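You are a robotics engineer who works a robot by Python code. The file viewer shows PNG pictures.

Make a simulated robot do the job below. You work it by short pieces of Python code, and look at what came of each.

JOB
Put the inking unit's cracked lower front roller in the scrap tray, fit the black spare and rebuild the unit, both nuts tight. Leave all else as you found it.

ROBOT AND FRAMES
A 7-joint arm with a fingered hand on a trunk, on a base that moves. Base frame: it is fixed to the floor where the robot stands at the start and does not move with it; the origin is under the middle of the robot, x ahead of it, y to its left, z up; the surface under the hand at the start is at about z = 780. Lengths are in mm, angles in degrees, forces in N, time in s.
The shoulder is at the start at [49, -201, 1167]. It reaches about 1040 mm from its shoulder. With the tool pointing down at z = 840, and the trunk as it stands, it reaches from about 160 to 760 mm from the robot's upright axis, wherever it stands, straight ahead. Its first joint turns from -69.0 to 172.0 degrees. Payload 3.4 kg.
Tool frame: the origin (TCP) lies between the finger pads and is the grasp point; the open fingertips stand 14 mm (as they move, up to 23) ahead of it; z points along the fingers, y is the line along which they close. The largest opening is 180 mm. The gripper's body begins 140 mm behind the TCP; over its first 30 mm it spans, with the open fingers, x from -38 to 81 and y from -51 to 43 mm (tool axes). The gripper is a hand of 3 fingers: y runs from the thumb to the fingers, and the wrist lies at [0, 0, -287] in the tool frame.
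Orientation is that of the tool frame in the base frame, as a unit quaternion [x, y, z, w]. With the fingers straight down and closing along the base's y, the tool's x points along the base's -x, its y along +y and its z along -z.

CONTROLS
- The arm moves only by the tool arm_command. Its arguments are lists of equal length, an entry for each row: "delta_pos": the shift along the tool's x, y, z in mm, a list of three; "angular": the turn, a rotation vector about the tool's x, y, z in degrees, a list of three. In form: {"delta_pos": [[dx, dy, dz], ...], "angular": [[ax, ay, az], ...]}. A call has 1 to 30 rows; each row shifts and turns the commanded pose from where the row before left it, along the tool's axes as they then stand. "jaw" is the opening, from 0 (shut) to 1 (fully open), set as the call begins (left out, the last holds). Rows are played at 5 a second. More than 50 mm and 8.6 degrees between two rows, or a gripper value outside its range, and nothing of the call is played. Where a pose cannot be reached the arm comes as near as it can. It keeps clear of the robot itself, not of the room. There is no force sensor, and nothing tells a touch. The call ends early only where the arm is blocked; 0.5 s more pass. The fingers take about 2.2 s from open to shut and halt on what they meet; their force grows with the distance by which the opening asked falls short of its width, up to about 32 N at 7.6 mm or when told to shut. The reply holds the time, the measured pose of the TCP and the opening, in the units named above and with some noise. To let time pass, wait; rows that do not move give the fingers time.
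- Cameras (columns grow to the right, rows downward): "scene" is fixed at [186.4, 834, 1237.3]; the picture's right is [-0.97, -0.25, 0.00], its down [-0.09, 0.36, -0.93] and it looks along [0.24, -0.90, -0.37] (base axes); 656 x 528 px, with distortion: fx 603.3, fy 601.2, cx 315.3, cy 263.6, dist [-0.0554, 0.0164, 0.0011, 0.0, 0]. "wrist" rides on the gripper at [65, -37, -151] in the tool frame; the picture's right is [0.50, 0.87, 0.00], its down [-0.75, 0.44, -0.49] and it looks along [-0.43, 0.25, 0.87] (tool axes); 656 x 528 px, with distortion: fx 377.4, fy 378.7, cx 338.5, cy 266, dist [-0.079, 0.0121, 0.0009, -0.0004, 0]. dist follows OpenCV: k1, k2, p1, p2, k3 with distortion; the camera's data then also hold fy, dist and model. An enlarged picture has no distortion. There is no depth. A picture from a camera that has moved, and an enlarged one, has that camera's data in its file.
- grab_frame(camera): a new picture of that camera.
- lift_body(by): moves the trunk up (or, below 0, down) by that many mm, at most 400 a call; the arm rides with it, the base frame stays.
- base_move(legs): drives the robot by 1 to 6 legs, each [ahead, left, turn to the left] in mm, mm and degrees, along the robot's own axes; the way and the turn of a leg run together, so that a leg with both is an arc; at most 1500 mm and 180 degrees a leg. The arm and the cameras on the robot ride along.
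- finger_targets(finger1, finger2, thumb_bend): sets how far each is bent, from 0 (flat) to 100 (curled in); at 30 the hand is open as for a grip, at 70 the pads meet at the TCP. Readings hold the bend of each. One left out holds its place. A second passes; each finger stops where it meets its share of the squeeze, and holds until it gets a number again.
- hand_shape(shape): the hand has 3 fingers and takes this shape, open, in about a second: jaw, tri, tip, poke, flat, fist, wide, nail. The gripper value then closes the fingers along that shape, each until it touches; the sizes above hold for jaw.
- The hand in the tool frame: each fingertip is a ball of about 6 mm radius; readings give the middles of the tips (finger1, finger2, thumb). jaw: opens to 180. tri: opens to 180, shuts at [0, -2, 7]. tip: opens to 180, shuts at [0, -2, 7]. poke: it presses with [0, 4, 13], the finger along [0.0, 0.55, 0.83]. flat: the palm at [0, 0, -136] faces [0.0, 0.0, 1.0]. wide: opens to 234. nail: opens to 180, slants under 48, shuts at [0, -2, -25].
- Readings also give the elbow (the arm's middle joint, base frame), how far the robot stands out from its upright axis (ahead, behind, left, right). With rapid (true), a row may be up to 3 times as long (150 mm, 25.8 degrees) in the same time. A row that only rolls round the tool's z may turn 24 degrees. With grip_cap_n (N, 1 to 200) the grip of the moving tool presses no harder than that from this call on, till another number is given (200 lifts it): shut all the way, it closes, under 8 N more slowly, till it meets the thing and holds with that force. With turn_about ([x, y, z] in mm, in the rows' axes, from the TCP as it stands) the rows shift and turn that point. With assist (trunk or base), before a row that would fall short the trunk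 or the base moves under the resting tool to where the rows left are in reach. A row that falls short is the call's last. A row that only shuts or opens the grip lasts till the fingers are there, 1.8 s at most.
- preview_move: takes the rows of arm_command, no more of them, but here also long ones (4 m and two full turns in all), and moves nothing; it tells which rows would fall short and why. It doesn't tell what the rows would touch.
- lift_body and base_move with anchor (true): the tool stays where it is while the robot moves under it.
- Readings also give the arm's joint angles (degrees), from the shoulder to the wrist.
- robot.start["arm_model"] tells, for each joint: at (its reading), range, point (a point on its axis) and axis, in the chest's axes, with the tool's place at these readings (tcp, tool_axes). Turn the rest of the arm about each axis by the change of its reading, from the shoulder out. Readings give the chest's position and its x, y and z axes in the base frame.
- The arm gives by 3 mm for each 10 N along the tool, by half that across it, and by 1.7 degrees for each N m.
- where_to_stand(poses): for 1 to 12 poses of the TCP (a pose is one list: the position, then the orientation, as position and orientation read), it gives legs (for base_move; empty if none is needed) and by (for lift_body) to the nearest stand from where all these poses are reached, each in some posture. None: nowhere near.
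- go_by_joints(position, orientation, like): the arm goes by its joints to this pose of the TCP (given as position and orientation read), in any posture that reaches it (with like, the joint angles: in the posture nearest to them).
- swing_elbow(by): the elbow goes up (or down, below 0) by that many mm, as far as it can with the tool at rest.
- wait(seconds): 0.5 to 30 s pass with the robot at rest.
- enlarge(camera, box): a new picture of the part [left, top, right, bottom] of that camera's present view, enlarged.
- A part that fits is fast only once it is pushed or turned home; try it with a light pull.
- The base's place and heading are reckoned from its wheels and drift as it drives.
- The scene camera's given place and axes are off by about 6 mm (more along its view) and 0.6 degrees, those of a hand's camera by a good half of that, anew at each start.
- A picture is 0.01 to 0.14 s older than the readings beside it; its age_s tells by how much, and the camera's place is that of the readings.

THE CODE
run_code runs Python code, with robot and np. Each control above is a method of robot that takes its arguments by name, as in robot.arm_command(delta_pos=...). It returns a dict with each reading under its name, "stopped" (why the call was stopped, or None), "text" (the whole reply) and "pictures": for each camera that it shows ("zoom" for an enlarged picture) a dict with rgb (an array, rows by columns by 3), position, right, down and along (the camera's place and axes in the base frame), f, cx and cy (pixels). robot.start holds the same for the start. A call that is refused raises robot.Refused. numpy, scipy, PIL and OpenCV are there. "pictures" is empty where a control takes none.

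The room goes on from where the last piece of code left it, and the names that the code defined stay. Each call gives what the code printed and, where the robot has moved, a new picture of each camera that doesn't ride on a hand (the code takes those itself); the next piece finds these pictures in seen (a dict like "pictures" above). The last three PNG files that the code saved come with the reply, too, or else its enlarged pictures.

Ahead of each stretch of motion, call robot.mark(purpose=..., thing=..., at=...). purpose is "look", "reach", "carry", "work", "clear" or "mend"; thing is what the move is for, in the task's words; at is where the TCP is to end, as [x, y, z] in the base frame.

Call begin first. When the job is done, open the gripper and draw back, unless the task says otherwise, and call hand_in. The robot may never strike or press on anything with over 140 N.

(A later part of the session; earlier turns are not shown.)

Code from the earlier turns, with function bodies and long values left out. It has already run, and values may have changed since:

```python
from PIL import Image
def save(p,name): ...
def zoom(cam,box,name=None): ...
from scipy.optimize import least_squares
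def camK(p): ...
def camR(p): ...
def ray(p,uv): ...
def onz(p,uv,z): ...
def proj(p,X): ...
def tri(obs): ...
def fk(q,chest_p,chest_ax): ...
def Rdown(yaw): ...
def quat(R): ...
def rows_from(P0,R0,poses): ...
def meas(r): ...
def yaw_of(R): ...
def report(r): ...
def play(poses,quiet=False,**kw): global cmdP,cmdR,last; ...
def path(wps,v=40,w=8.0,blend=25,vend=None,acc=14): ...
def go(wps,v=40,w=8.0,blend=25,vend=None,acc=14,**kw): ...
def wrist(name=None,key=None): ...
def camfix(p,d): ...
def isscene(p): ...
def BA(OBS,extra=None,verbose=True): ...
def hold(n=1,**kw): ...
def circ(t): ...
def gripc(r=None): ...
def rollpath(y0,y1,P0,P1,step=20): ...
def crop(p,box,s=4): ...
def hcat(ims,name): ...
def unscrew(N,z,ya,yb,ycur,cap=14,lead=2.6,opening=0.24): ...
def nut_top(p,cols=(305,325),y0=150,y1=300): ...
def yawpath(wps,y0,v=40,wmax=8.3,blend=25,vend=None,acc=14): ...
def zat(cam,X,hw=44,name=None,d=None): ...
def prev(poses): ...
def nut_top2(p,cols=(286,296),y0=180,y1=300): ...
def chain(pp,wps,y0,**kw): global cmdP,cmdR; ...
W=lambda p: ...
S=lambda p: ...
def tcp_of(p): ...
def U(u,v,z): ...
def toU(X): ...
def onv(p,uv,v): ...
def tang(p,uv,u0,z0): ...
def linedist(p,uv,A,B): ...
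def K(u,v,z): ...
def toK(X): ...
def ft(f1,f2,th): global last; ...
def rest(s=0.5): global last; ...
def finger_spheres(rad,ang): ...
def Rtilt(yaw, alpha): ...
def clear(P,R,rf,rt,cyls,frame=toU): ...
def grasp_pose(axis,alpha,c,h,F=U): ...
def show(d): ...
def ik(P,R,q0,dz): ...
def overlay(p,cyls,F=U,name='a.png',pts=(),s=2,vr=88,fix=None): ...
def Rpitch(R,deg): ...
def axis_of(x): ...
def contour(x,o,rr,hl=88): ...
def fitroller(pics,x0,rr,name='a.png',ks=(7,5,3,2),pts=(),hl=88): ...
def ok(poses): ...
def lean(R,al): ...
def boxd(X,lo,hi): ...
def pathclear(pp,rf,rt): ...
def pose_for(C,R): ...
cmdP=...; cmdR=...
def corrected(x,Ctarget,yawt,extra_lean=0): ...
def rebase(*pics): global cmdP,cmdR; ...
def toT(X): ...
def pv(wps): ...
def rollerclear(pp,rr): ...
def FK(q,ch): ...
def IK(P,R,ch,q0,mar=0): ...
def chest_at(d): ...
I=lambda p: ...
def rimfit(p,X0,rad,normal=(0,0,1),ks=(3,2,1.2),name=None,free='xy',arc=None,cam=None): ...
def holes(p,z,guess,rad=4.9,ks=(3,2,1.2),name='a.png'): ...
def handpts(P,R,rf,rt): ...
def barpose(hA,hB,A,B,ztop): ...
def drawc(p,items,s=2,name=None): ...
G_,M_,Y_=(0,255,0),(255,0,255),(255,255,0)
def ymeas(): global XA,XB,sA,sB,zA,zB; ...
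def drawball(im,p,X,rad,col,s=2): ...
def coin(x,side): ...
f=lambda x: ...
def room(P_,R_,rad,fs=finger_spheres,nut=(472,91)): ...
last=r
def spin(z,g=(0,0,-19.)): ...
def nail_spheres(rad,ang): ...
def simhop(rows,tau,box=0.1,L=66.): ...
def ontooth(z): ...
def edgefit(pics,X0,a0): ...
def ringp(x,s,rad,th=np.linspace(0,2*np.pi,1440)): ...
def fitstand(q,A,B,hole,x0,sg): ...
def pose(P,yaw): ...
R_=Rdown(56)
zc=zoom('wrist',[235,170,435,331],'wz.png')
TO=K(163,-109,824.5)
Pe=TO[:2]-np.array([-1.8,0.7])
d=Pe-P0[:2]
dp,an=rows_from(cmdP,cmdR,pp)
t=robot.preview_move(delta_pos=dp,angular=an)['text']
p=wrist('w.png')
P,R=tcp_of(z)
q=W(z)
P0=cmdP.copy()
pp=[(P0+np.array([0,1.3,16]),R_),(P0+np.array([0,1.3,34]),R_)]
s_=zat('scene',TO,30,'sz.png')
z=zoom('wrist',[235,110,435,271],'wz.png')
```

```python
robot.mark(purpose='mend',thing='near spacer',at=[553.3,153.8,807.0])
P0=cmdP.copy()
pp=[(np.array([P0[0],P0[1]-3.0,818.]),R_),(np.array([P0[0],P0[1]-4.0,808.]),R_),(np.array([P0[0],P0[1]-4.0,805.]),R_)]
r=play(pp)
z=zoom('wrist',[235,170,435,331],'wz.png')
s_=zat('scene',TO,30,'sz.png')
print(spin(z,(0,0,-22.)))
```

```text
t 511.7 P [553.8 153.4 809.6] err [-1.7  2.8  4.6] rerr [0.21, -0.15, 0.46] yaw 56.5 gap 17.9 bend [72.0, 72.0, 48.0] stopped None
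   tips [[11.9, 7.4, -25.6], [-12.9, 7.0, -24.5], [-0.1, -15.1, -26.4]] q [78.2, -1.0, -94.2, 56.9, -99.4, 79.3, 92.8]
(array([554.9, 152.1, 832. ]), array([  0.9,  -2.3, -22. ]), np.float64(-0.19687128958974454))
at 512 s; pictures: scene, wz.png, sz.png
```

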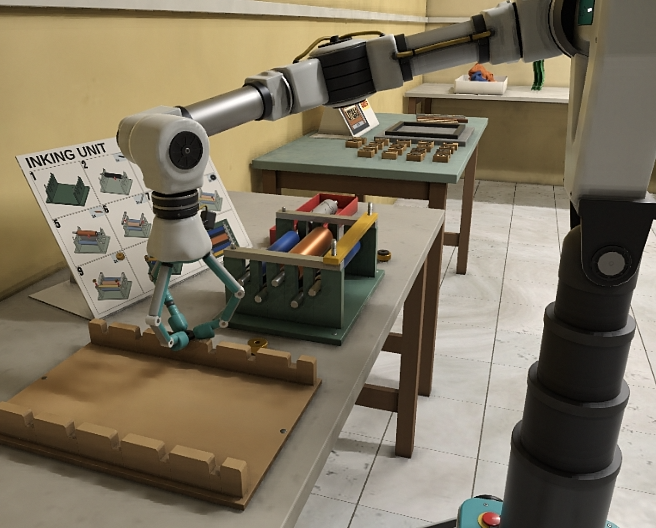

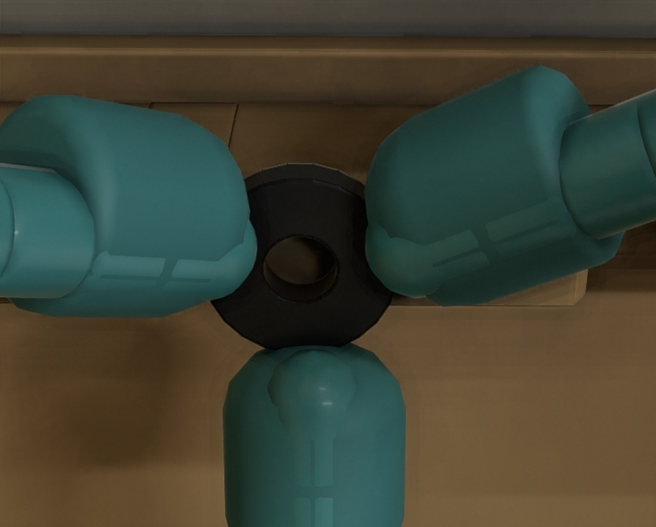

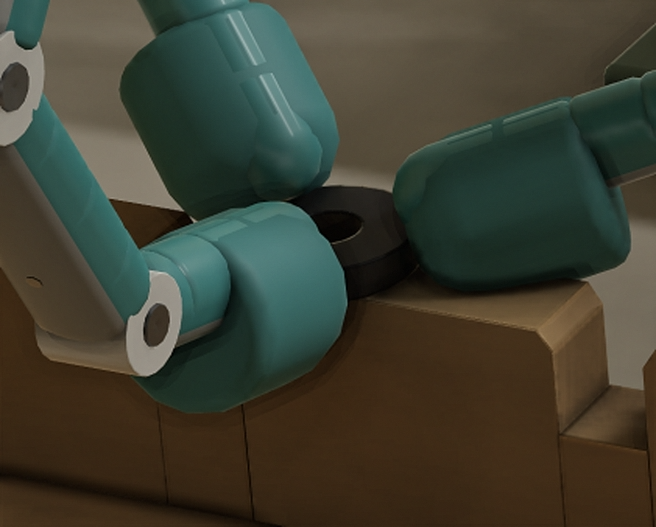

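```python
def sp_on_tooth(z,guess,edges=()):
    P,R=tcp_of(z);q=W(z);X,dr,res=rimfit(z,onz(q,guess,829.5),4.75,ks=(2,1.0))
    print('TCP',np.round(toK(P),1),'spacer',np.round(toK(X),1),'dr %.2f'%dr,'edges',[np.round(toK(onz(q,e,824.5))[:2],1).tolist() for e in edges]);return X
sp_on_tooth(z,(300,268),[(400,305),(560,305)])
robot.mark(purpose='mend',thing='near spacer',at=[553.8,153.4,810.0])
r=play([(np.r_[cmdP[:2],808.8],R_)])
r=hold(1,jaw=0.21,grip_cap_n=5)
z=zoom('wrist',[235,170,435,331],'wz.png')
s_=zat('scene',TO,30,'sz.png')
```

```text
TCP [ 162.7 -108.8  810. ] spacer [ 164.4 -109.5  829.5] dr -0.12 edges [[151.9, -101.9], [131.3, -102.0]]
t 512.1 P [553.6 153.5 809.6] err [-1.9  2.9  0.8] rerr [0.15, -0.05, 0.46] yaw 56.5 gap 18.7 bend [72.0, 72.0, 48.0] stopped None
   tips [[11.9, 7.4, -25.6], [-12.9, 7.0, -24.5], [-0.1, -15.1, -26.4]] q [78.2, -1.0, -94.3, 56.9, -99.4, 79.4, 92.9]
t 513.3 P [553.6 152.4 807.7] err [-1.9  1.8 -1.1] rerr [0.1, 0.05, 0.46] yaw 56.5 gap 38.4 bend [67.0, 67.0, 48.0] stopped None
   tips [[21.8, 13.1, -24.5], [-21.3, 12.4, -24.4], [-0.3, -25.9, -24.9]] q [78.1, -0.9, -94.3, 57.0, -99.4, 79.3, 92.9]
at 513 s; pictures: scene, wz.png, sz.png
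```

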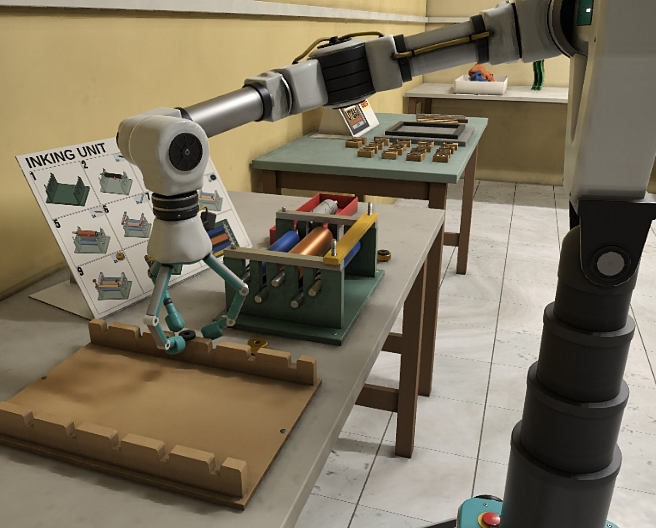

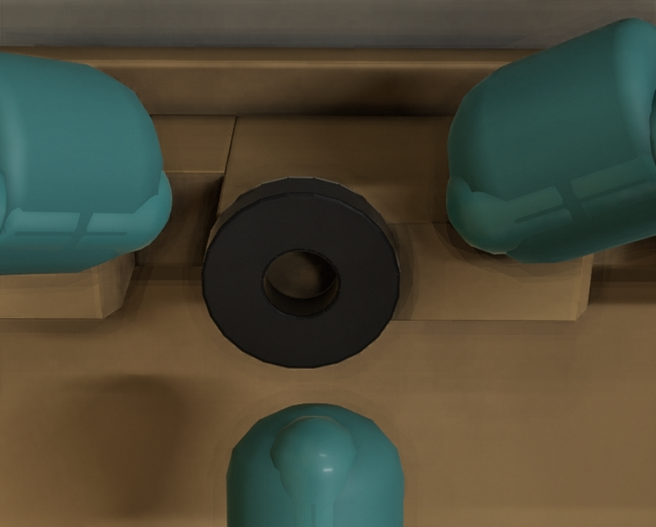

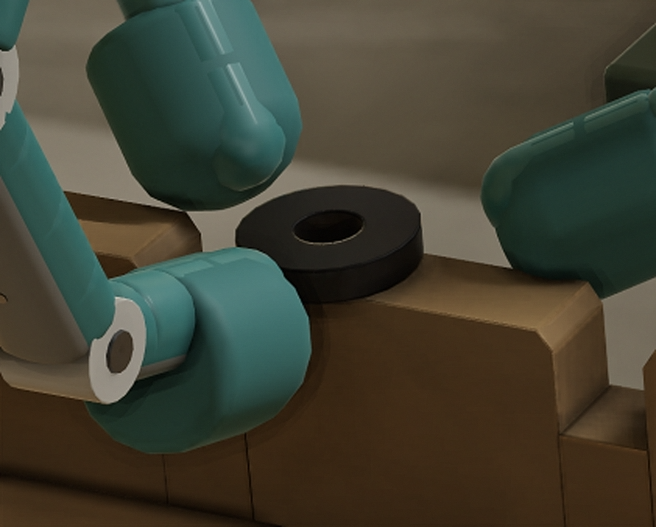

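```python
X=sp_on_tooth(z,(301,282),[(400,320),(560,320),(410,223),(440,223)])
P,R=tcp_of(z);q=W(z)
ve=toK(onz(q,(410,223),824.5))[1];vt=ve+2.85;print('target v',vt,'du',toK(X)[0]-toK(P)[0])
d=K(toK(X)[0],vt,0)-K(toK(P)[0],toK(P)[1],0);print(d)
robot.mark(purpose='mend',thing='near spacer',at=[round(P[0]+d[0],1),round(P[1]+d[1],1),803.5])
B=cmdP+d;C=np.r_[B[:2],803.6]
r=play([(B+[0,0,-1],R_),(C,R_),(C,R_)])
z=zoom('wrist',[235,170,435,331],'wz.png')
s_=zat('scene',TO,30,'sz.png')
```

```text
TCP [ 163.2 -110.9  808.9] spacer [ 164.9 -110.1  829.5] dr -0.09 edges [[152.4, -102.3], [131.9, -102.4], [151.6, -116.0], [148.0, -116.1]]
target v -113.19950590667561 du 1.6420476307677347
[ 1.5 -2.4  0. ]
t 514.1 P [555.7 150.3 803.4] err [-1.3  2.  -0.2] rerr [0.1, 0.05, 0.36] yaw 56.4 gap 38.4 bend [67.0, 67.0, 48.0] stopped None
   tips [[21.8, 13.1, -24.5], [-21.0, 12.8, -25.4], [-0.1, -25.1, -24.7]] q [77.8, -0.9, -94.4, 56.3, -99.4, 79.0, 92.4]
at 514 s; pictures: scene, wz.png, sz.png
```

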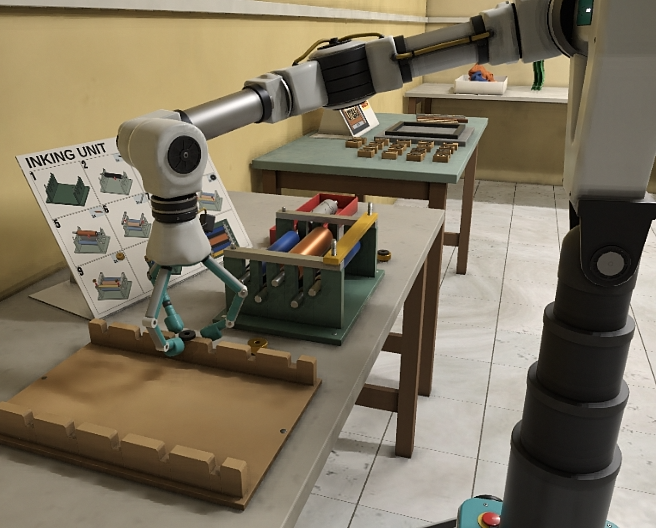

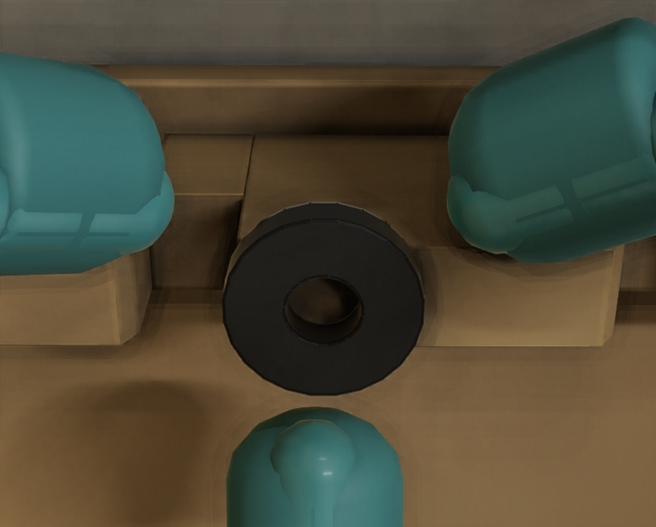

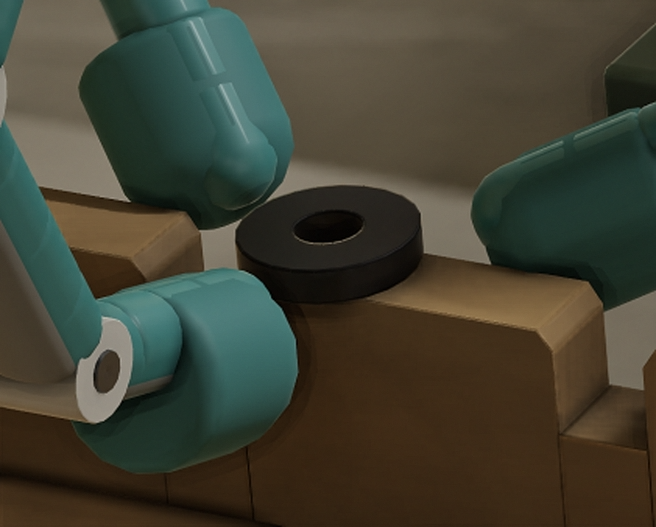

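```python
def sp3d(z,guess,zt=-23.):
    P,R=tcp_of(z);q=W(z);out=[]
    for dz in (-3,0,3):
        X0=onz(q,guess,P[2]-zt+dz);X,dr,res=rimfit(z,X0,4.75,ks=(1.5,1.0));X2,dr2,res2=rimfit(z,X,12.,ks=(1.0,0.7))
        out.append((np.round(R.T@(X2-P),1).tolist(),round(2*dr2,3),round(res2,3)))
    return out
print('now',sp3d(z,(323,310)))
print('board',sp3d(zc,(314,286)))
X=sp_on_tooth(z,(323,310),[(440,346),(560,346),(425,247),(450,247)])
q=S(s_);print([np.round(onz(q,px,829.5),1) for px in [(330,227)]])
for nm,px,i in [('thumb',(243,170),2)]:
    P,R=tcp_of(z);Tp=np.array(last['fingertips'])[i]@R.T+P;print(nm,Tp,proj(q,Tp),px,proj(q,X))
```

```text
now [([-3.7, 3.3, -20.0], np.float64(0.862), np.float64(0.037)), ([-2.2, 2.5, -23.0], np.float64(0.347), np.float64(0.03)), ([-0.7, 1.6, -26.0], np.float64(-0.106), np.float64(0.019))]
board [([-1.4, 0.9, -20.0], np.float64(0.041), np.float64(0.069)), ([-0.0, 0.1, -23.0], np.float64(-0.341), np.float64(0.09)), ([1.3, -0.8, -26.0], np.float64(-0.582), np.float64(0.071))]
TCP [ 165.2 -113.   803.8] spacer [ 164.2 -111.3  829.5] dr -0.19 edges [[149.6, -103.6], [134.6, -103.6], [152.0, -117.3], [149.0, -117.3]]
[array([553.9, 152.5, 829.5])]
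thumb [576.6 136.  828.4] [[231.8 156.2]] (243, 170) [[327.1 223.2]]
at 514 s; pictures: none, as the robot has not moved
```

```python
B=cmdP+np.array([-0.3,-1.3,0])
r=play([(B,R_)],quiet=True)
r=hold(2,jaw=0,grip_cap_n=5)
T=np.array(r['fingertips']);print(np.hypot(T[:,0],T[:,1]))
z=zoom('wrist',[235,170,435,331],'wz.png');print(spin(z,(0,0,-25.5)))
s_=zat('scene',TO,30,'sz.png')
```

```text
t 515.9 P [556.7 148.9 802.1] err [ 0.   1.9 -1.5] rerr [0.05, 0.16, 0.36] yaw 56.4 gap 20.5 bend [71.0, 71.0, 48.0] stopped None
   tips [[14.0, 7.2, -24.5], [-13.4, 7.9, -26.6], [-0.5, -15.0, -25.8]] q [77.8, -0.6, -94.5, 56.9, -99.5, 78.9, 92.6]
[15.7 15.6 15. ]
(array([553.9, 151.3, 829.1]), array([ -0.5,   1.1, -25.5]), np.float64(-0.1018657298238807))
at 516 s; pictures: scene, wz.png, sz.png
```

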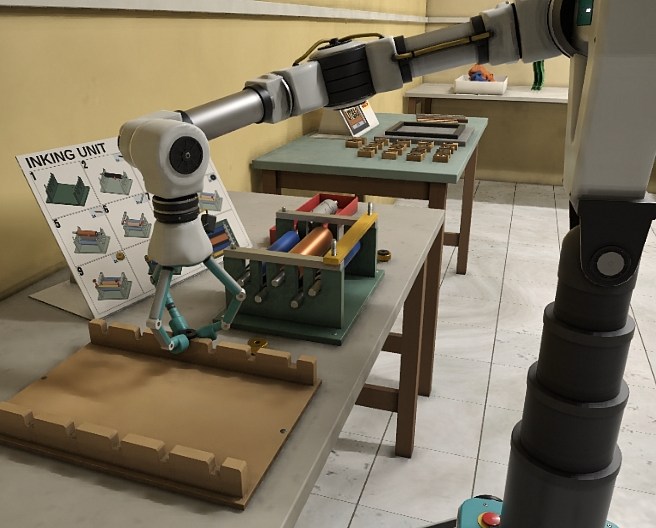

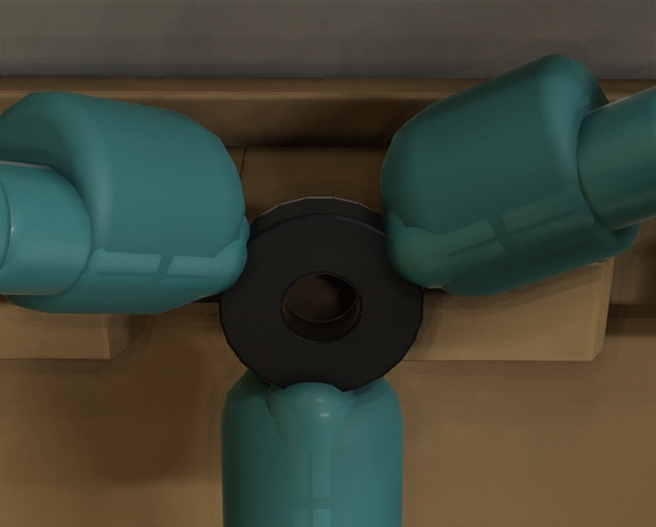

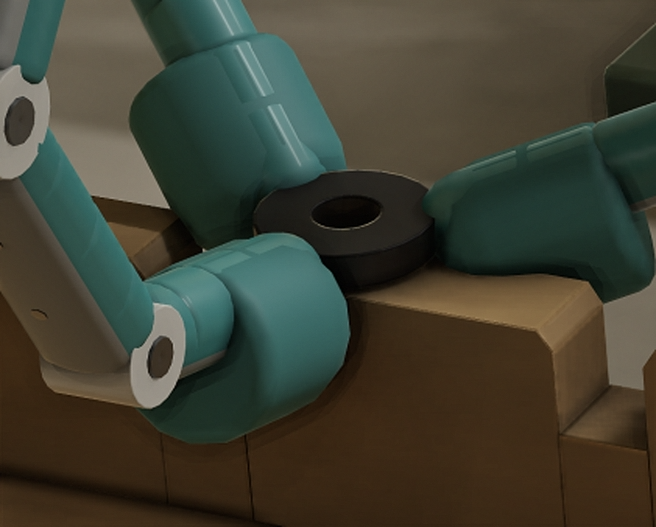

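```python
z0=z
robot.mark(purpose='mend',thing='near spacer',at=[554.5,153.0,808.5])
B=cmdP+np.array([0,0,5.5]);C=B+np.array([0,3.5,0])
r=play([(B,R_),(C,R_)])
z1=zoom('wrist',[235,170,435,331]);print(spin(z1,(0,0,-25.5)))
r=rest(1.0)
z2=zoom('wrist',[235,170,435,331],'wz.png');print(spin(z2,(0,0,-25.5)))
s_=zat('scene',TO,30,'sz.png')
```

```text
t 516.7 P [555.7 154.2 809.3] err [-1.   3.7  0.2] rerr [-0.15, 0.05, 0.31] yaw 56.3 gap 20.6 bend [71.0, 71.0, 48.0] stopped None
   tips [[14.0, 7.2, -24.5], [-13.4, 7.9, -26.6], [-0.5, -15.0, -25.8]] q [78.2, -1.1, -94.2, 56.5, -99.3, 79.5, 92.7]
(array([555.2, 155. , 834.5]), array([ -0.5,   1.3, -25.5]), np.float64(-0.11602000674264754))
t 517.7 P [555.7 154.2 809.3] err [-1.   3.7  0.2] rerr [0.1, 0.05, 0.46] yaw 56.5 gap 20.6 bend [71.0, 71.0, 48.0] stopped None
   tips [[14.0, 7.2, -24.5], [-13.4, 7.9, -26.6], [-0.5, -15.0, -25.8]] q [78.2, -1.1, -94.2, 56.5, -99.3, 79.4, 92.7]
(array([555.2, 155. , 834.4]), array([ -0.5,   1.3, -25.5]), np.float64(-0.11234677096103517))
at 518 s; pictures: scene, wz.png, sz.png
```

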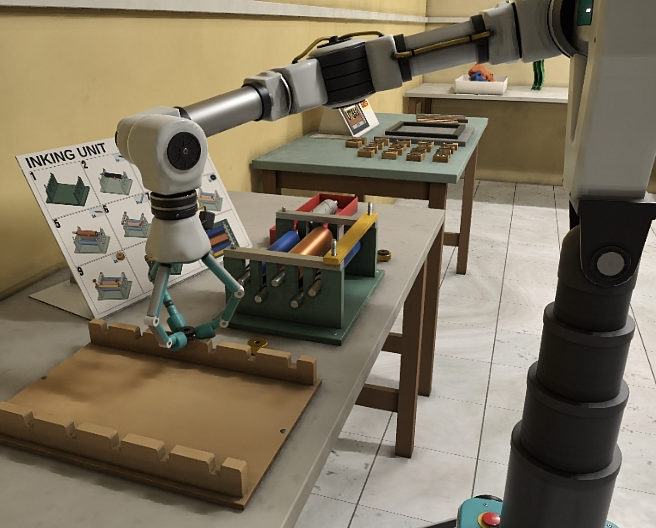

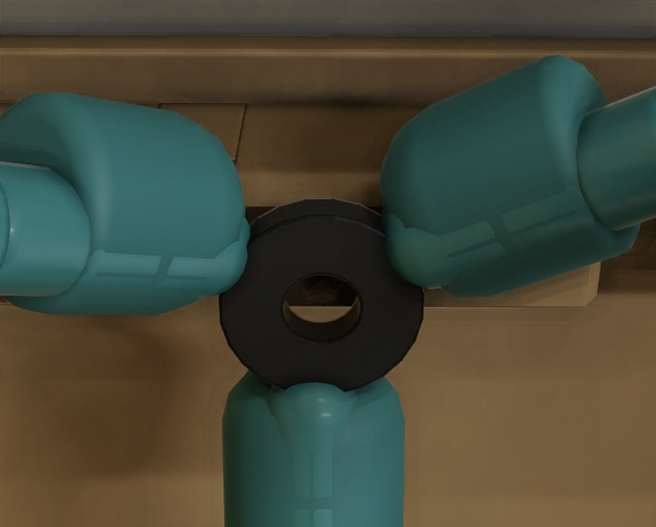

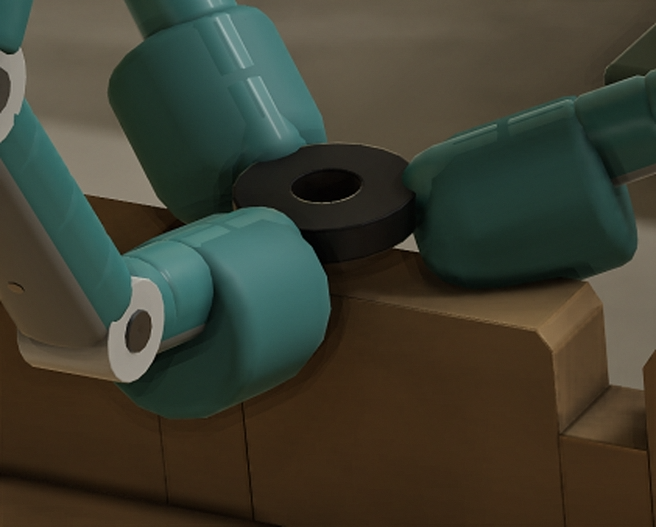

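```python
robot.mark(purpose='carry',thing='near spacer',at=[376.3,4.6,895.0])
H=np.array([377.3,2.4,948.])
pp=path([((545,140,880),R_),((430,50,950),R_),(H,R_)],v=40,blend=25,acc=12)
assert ok(pp)
r=play(pp+[pp[-1]])
z=zoom('wrist',[235,150,435,311],'wz.png');print(spin(z,(-0.5,1.3,-25.5)))
s_=zat('scene',np.array([376.3,4.6,950]),44,'sz.png')
```

```text
t 520.4 P [376.6   3.7 946. ] err [-0.7  1.3 -2. ] rerr [-0.05, 0.1, 0.21] yaw 56.2 gap 19.2 bend [71.0, 71.0, 48.0] stopped None
   tips [[14.9, 7.7, -24.7], [-13.6, 8.8, -25.0], [-0.6, -14.5, -24.9]] q [89.2, 27.4, -90.6, 113.8, -92.9, 89.4, 120.1]
(array([375.9,   5.1, 971.3]), array([ -0.1,   1.1, -25.5]), np.float64(-0.20567955848420946))
at 520 s; pictures: scene, wz.png, sz.png
```

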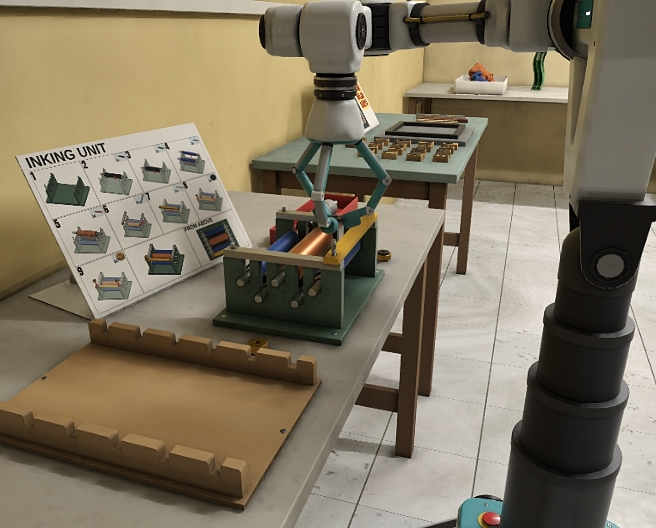

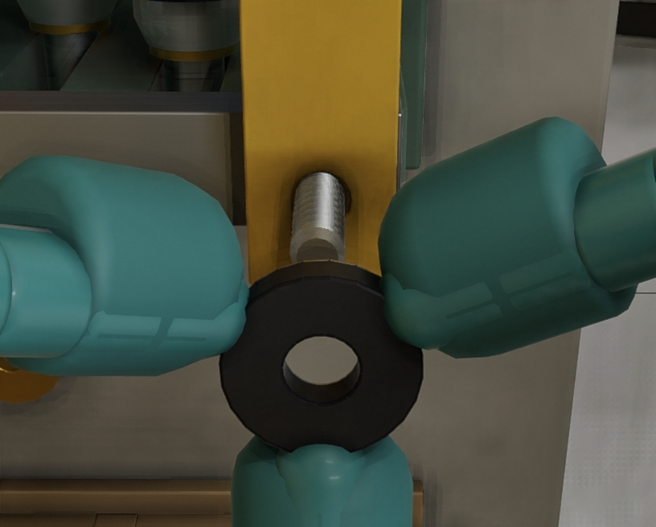

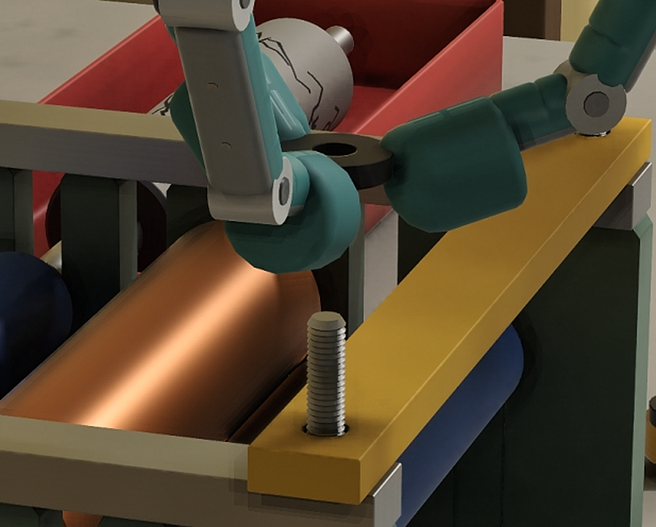

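```python
P,R=tcp_of(z);print(P,sp3d(z,(322,369),-26.))
Xst=onz(W(z),(317,254),937.7);Xb=onz(W(z),(321,197),913.3);Xh=spin(z,(-0.1,1.1,-26.))[0]
print('wrist: stud',Xst,Xb,'hole',Xh,Xst-Xh)
q=S(s_);print('scene',onz(q,(327,318),937.7),onz(q,(335,150),Xh[2]),proj(q,np.array([Xst,Xh])))
print(tri([(W(z),(317,254)),(q,(327,318))]),tri([(W(z),(322,369)),(q,(335,150))]))
```

```text
[376.6   4.5 945.8] [([-1.7, 1.9, -23.0], np.float64(0.425), np.float64(0.079)), ([-0.2, 1.1, -26.0], np.float64(0.014), np.float64(0.061)), ([1.3, 0.2, -29.0], np.float64(-0.421), np.float64(0.053))]
wrist: stud [376.7   5.1 937.7] [376.4   5.8 913.3] hole [375.9   4.8 971.8] [  0.9   0.2 -34.1]
scene [376.    4.2 937.7] [376.   -1.  971.8] [[322.5 319.1]
 [329.2 158.4]]
(array([376.3,   4.9, 938. ]), [0.43482439694558545, 0.4348243969456133]) (array([375.3,   4. , 973.4]), [0.3934249812748959, 0.393424981274822])
at 520 s; pictures: none, as the robot has not moved
```

```python
B=cmdP+np.array([0.9,0.3,0]);B[2]=920.5
pp=path([(B,R_)],v=12,acc=8,vend=5);assert ok(pp)
r=play(pp+[pp[-1]])
z=zoom('wrist',[235,150,435,311],'wz.png');Xh=spin(z,(-0.1,1.1,-26.))[0];print(Xh,tcp_of(z)[0])
s_=zat('scene',np.array([376.3,4.6,935]),30,'sz.png')
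drawc(z,[(np.array([376.3,4.6,913.3]),4,G_),(np.array([376.3,4.6,937.7]),2.5,G_),(np.r_[Xh[:2],913.3],4.75,M_)],s=2,name='ov.png');
```

```text
t 521.8 P [376.2   5.1 919.4] err [-2.   2.4 -1.1] rerr [-0.05, 0.1, 0.36] yaw 56.4 gap 20.0 bend [71.0, 71.0, 48.0] stopped None
   tips [[14.1, 8.5, -24.0], [-13.8, 8.3, -24.9], [-0.6, -14.5, -24.9]] q [87.0, 27.2, -92.2, 113.4, -95.6, 87.8, 120.1]
[375.9   3.7 947.5] [376.6   4.8 921.5]
at 522 s; pictures: scene, wz.png, sz.png, ov.png
```

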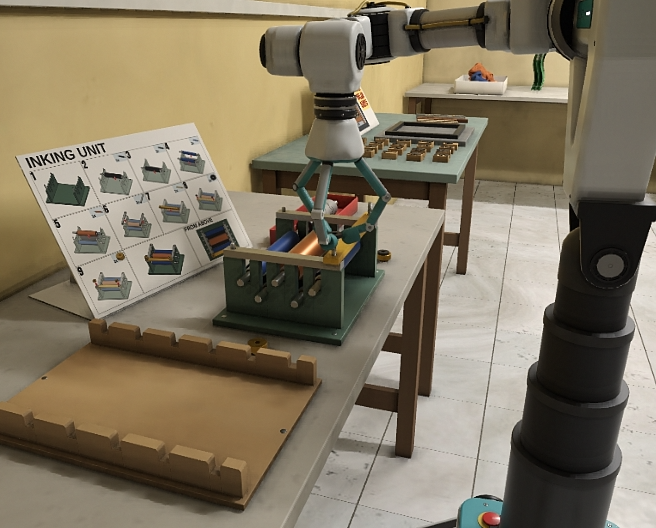

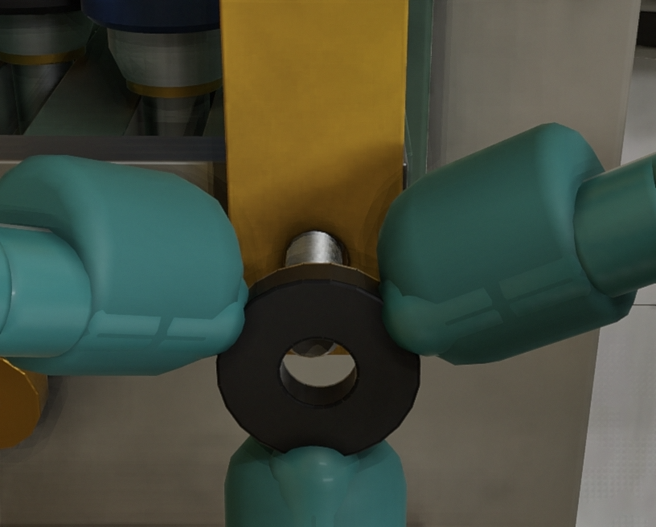

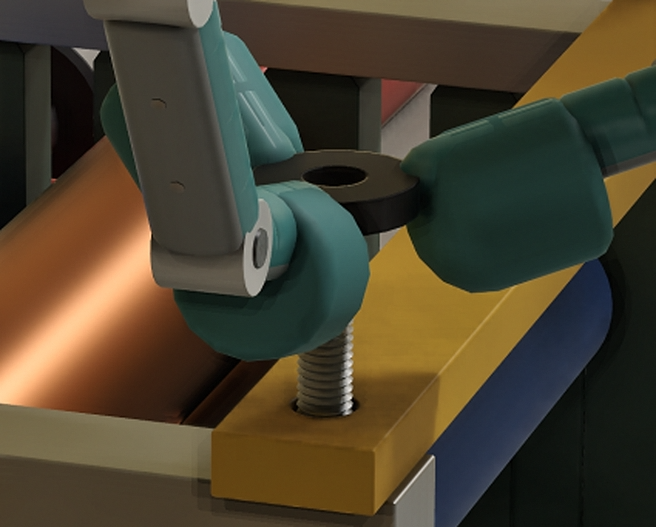

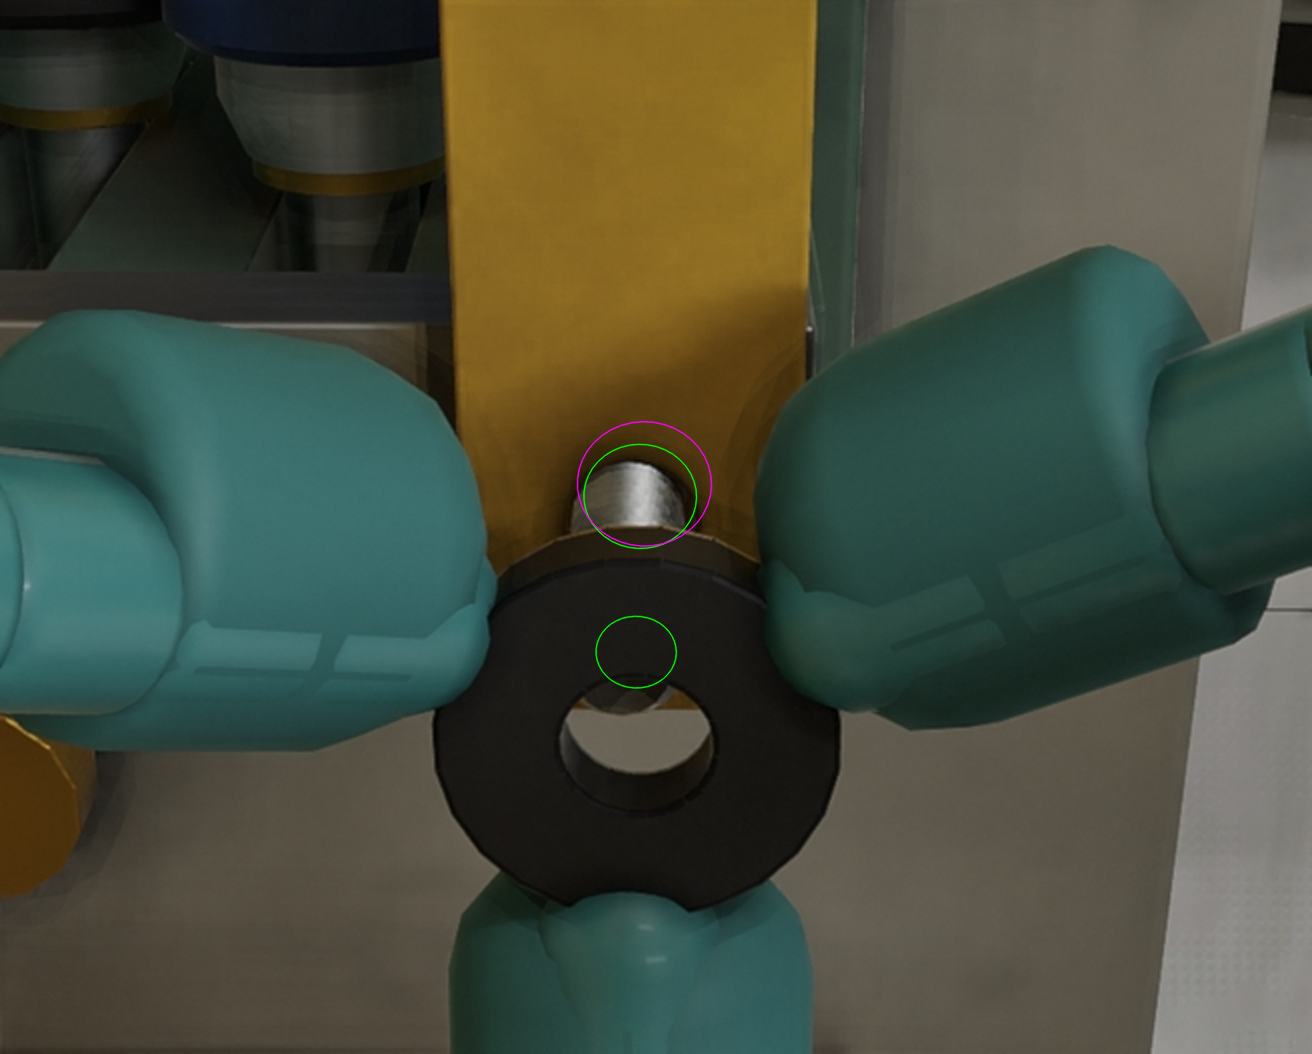

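```python
B=cmdP+np.array([1.1,1.5,-1.5]);C=np.r_[B[:2],914.];D=np.r_[B[:2],909.]
r=play([(B,R_),(C,R_),(D,R_)])
z=zoom('wrist',[235,150,435,311],'wz.png');print(spin(z,(-0.1,1.1,-26.)))
s_=zat('scene',np.array([376.3,4.6,935]),30,'sz.png')
```

```text
t 522.7 P [377.8   5.5 908.7] err [-1.5  1.3 -0.3] rerr [-0.05, 0.1, 0.36] yaw 56.4 gap 20.0 bend [71.0, 71.0, 48.0] stopped None
   tips [[14.1, 8.5, -24.0], [-12.6, 7.8, -26.1], [-0.6, -14.5, -24.9]] q [86.2, 27.0, -92.8, 112.7, -96.7, 87.2, 119.7]
(array([376.9,   5.8, 934.7]), array([  0.4,   1.2, -26. ]), np.float64(-0.5979413515338808))
at 523 s; pictures: scene, wz.png, sz.png
```

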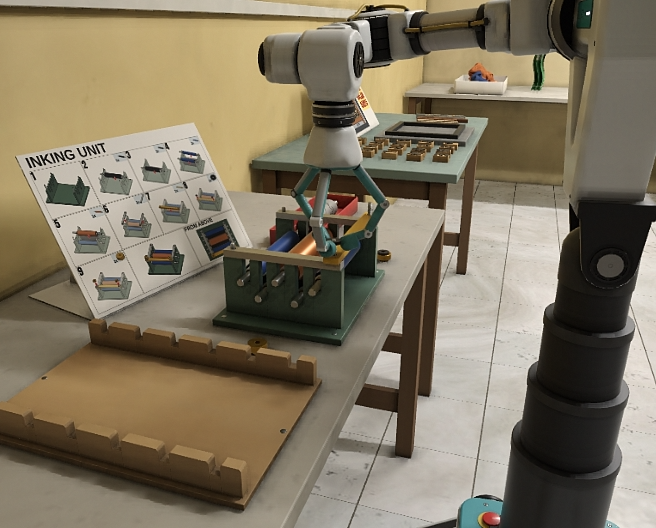

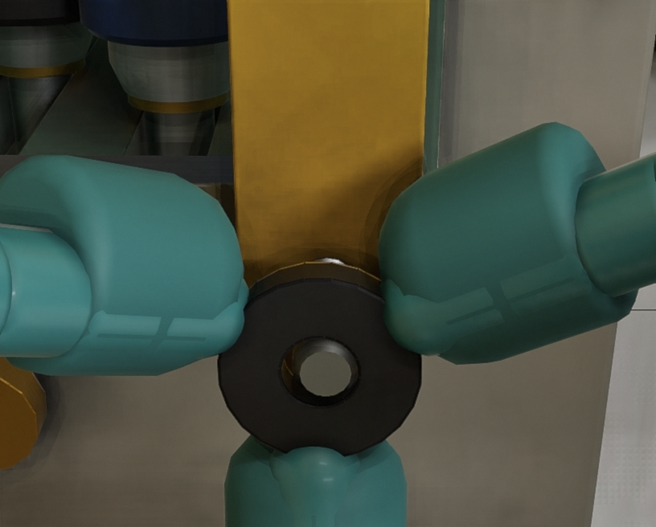

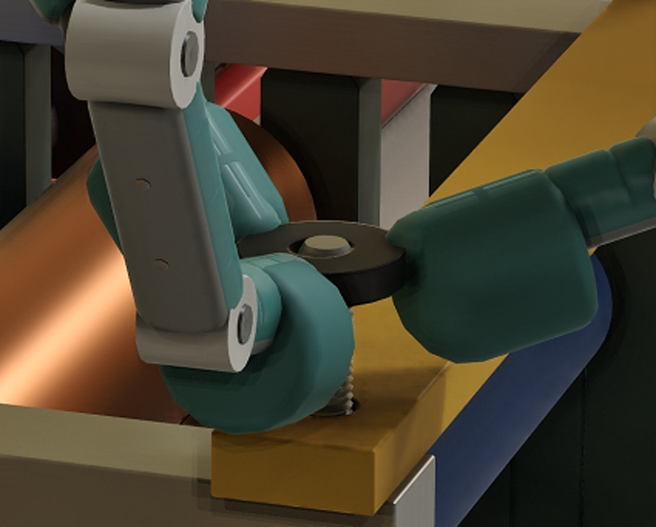

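```python
B=np.r_[cmdP[:2]+np.array([-0.5,0]),894.0]
pp=path([(B,R_)],v=7,acc=6,vend=3)
r=play(pp)
robot.mark(purpose='clear',thing='near spacer',at=[376.3,4.6,894.0])
r=hold(1,jaw=0.2)
z=zoom('wrist',[235,150,435,311],'wz.png')
s_=zat('scene',np.array([376.3,4.6,925]),30,'sz.png')
```

```text
t 523.6 P [378.    6.9 894.1] err [-0.8  2.7  0.1] rerr [0.0, 0.0, 0.21] yaw 56.2 gap 20.3 bend [71.0, 71.0, 48.0] stopped None
   tips [[15.0, 8.0, -26.3], [-12.6, 7.8, -26.1], [-0.2, -15.2, -25.1]] q [84.9, 26.9, -93.7, 112.3, -98.3, 86.2, 119.5]
t 525.1 P [378.    5.4 892. ] err [-0.8  1.2 -2. ] rerr [0.0, 0.0, 0.31] yaw 56.3 gap 36.2 bend [67.0, 67.0, 48.0] stopped None
   tips [[21.5, 11.4, -24.7], [-21.1, 12.0, -25.5], [0.1, -24.4, -24.9]] q [84.8, 26.9, -93.7, 112.3, -98.4, 86.2, 119.5]
at 525 s; pictures: scene, wz.png, sz.png
```

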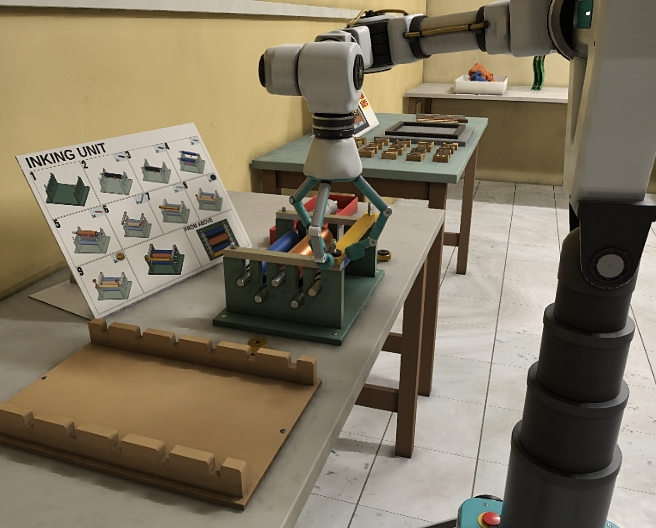

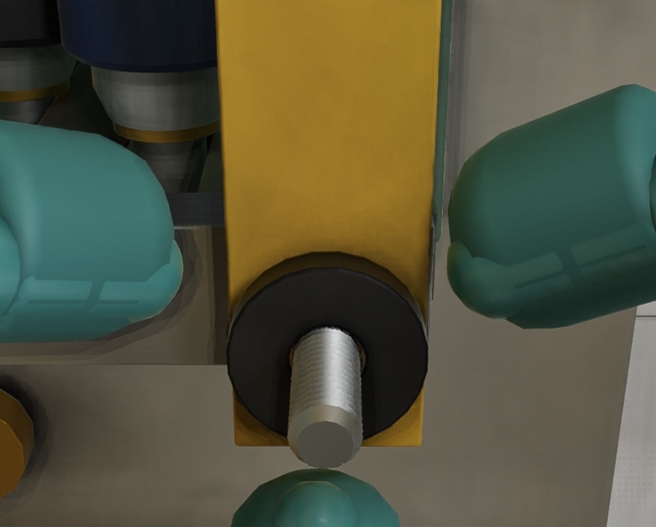

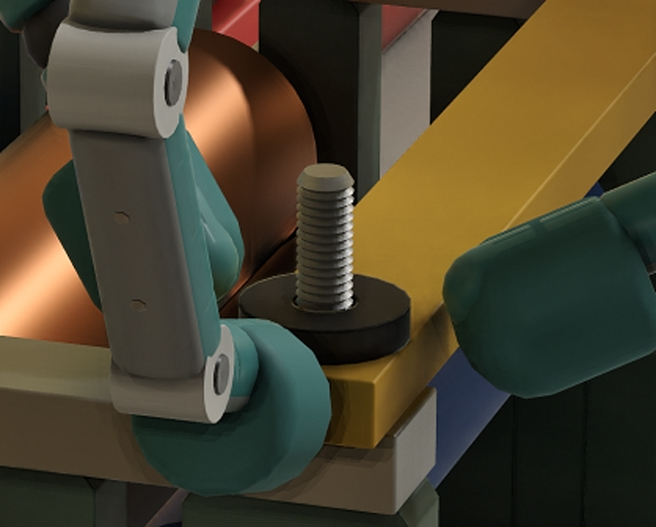

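```python
robot.mark(purpose='clear',thing='near spacer',at=[376.3,4.6,965.0])
pp=path([(np.r_[cmdP[:2],965.],R_)],v=35,acc=14);assert ok(pp)
r=play(pp,quiet=True)
robot.mark(purpose='reach',thing='far spacer',at=[348.8,-328.5,809.0])
last=robot.hand_shape(shape='jaw');report(last)
R_=Rdown(116)
pp=path([((362,-215,965),Rdown(96)),((350,-322,945),Rdown(114)),((349.8,-329,830),R_)],v=46,blend=30,acc=16)
assert ok(pp)
print(len(pp))
r=play(pp+[pp[-1]],jaw=0.24)
z=zoom('wrist',[235,130,435,291],'wz.png')
s_=zat('scene',np.array([349,-329,805]),40,'sz.png')
```

```text
t 527.3 P [377.    3.3 966.4] err [-1.8 -0.9  1.4] rerr [0.0, 0.0, 0.31] yaw 56.3 gap 178.6 bend [30.0, 30.0, 30.0] stopped None
   tips [[83.1, 47.6, 7.7], [-83.4, 48.2, 7.2], [0.0, -93.8, 7.6]] q [91.1, 27.2, -89.5, 113.5, -90.5, 90.6, 120.0]
13
t 530.7 P [ 347.8 -326.8  831.6] err [-2.   2.2  1.6] rerr [0.18, 0.29, -0.01] yaw 116.0 gap 42.2 bend [61.0, 61.0, 61.0] stopped None
   tips [[23.2, 13.9, 6.3], [-23.9, 12.5, 7.6], [0.3, -27.4, 7.8]] q [75.4, 80.4, -94.7, 120.6, -103.3, 73.9, 16.2]
at 531 s; pictures: scene, wz.png, sz.png
```

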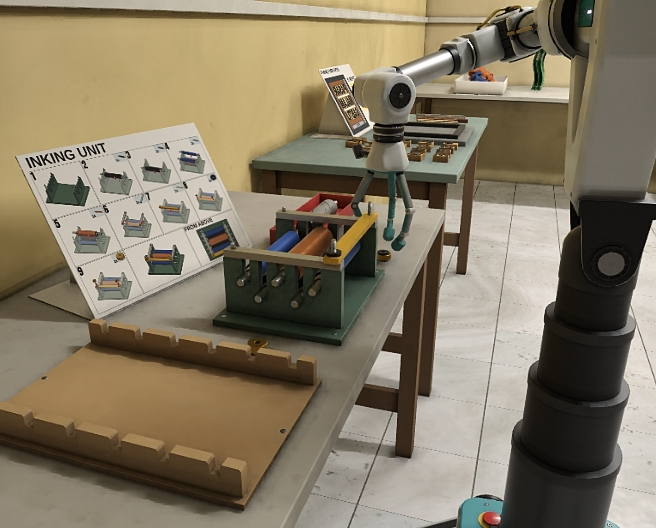

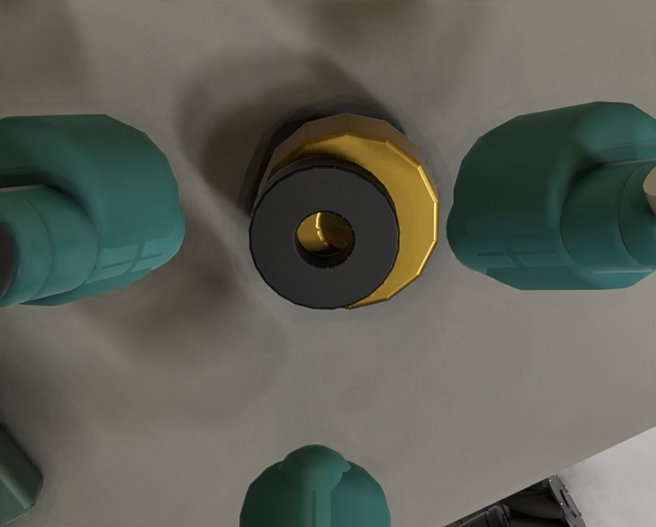

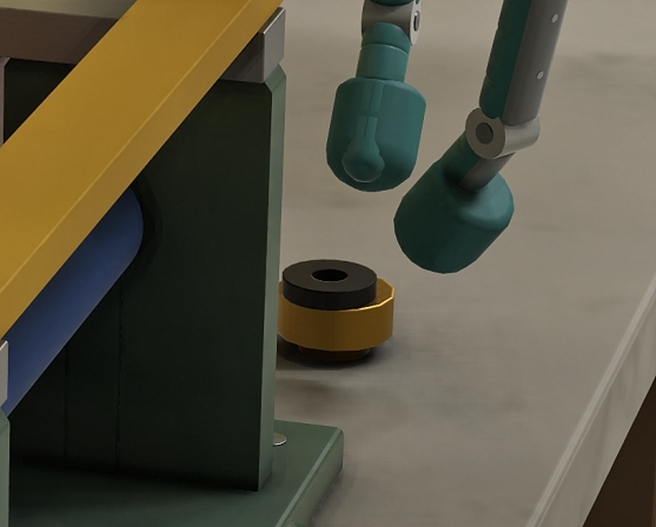

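```python
P,R=tcp_of(z);q=W(z)
Xs,dr,res=rimfit(z,onz(q,(324,238),801.5),12.,ks=(1.5,1));print('spacer',Xs,dr,Xs-P)
pts=np.array([onz(q,px,796.3) for px in [(438,201),(436,240),(418,277),(387,300),(425,165),(393,140),(350,131),(305,137)]])
c=least_squares(lambda y:np.linalg.norm(pts[:,:2]-y[:2],axis=1)-y[2],[349,-332,15]);print('nut',c.x,c.fun)
Xn=np.r_[c.x[:2],796.3];print(Xn-P,P)
d=Xn-P;d[2]=0
B=cmdP+d;B[2]=818;C=np.r_[B[:2],807.3]
pp=path([(B,R_),(C,R_)],v=9,acc=8,vend=4,blend=3);assert ok(pp)
r=play(pp+[pp[-1]])
z=zoom('wrist',[235,140,435,301],'wz.png')
s_=zat('scene',np.array([349,-329,805]),40,'sz.png')
```

```text
spacer [ 350.8 -328.8  801.5] -0.060271833243845 [  2.   -2.3 -31.4]
nut [ 349.6 -332.3   15.1] [-0.1 -0.2  0.   0.   0.4  0.  -0.4  0.2]
[  0.8  -5.8 -36.6] [ 348.8 -326.5  832.9]
t 531.9 P [ 349.9 -333.4  809.2] err [-0.7  1.4  1.9] rerr [0.18, 0.29, -0.01] yaw 116.0 gap 42.2 bend [61.0, 61.0, 61.0] stopped None
   tips [[23.2, 13.9, 6.3], [-23.9, 12.5, 7.6], [0.3, -27.4, 7.8]] q [76.5, 79.5, -99.6, 118.3, -104.7, 70.2, 15.6]
at 532 s; pictures: scene, wz.png, sz.png
```

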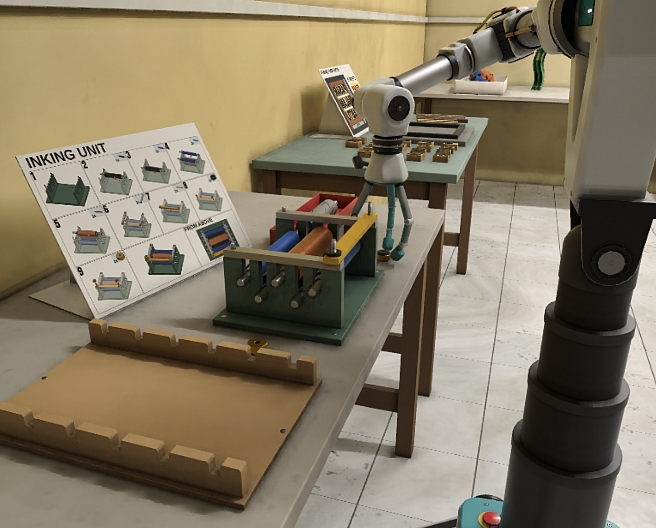

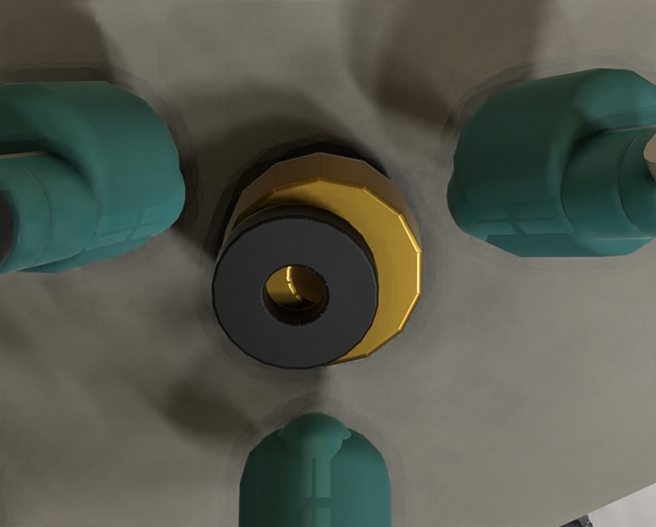

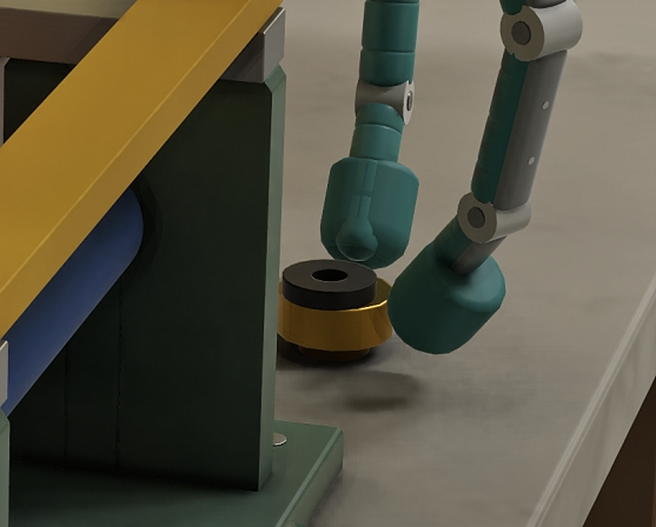

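```python
P,R=tcp_of(z);print(P,sp3d(z,(296,294),8.))
r=hold(2,jaw=0,grip_cap_n=8)
T=np.array(r['fingertips']);print(np.hypot(T[:,0],T[:,1]))
z=zoom('wrist',[235,140,435,301],'wz.png');print(spin(z,(0,0,8.)))
s_=zat('scene',np.array([349,-329,805]),30,'sz.png')
```

```text
[ 348.3 -332.4  809.1] [([-4.6, -1.3, 11.0], np.float64(0.097), np.float64(0.055)), ([-3.4, -1.9, 8.0], np.float64(-0.255), np.float64(0.082)), ([-2.1, -2.5, 5.0], np.float64(-0.567), np.float64(0.083))]
t 533.5 P [ 349.9 -333.8  809.7] err [-0.7  1.   2.4] rerr [0.18, 0.29, -0.01] yaw 116.0 gap 19.2 bend [67.0, 65.0, 66.0] stopped None
   tips [[11.5, 7.4, 7.0], [-14.8, 9.2, 6.7], [0.4, -12.6, 7.1]] q [76.6, 79.6, -99.6, 118.3, -104.7, 70.3, 15.6]
[13.7 17.4 12.6]
(array([ 346. , -330.9,  802. ]), array([-2.2,  1.8,  8. ]), np.float64(-0.06859489068398078))
at 534 s; pictures: scene, wz.png, sz.png
```

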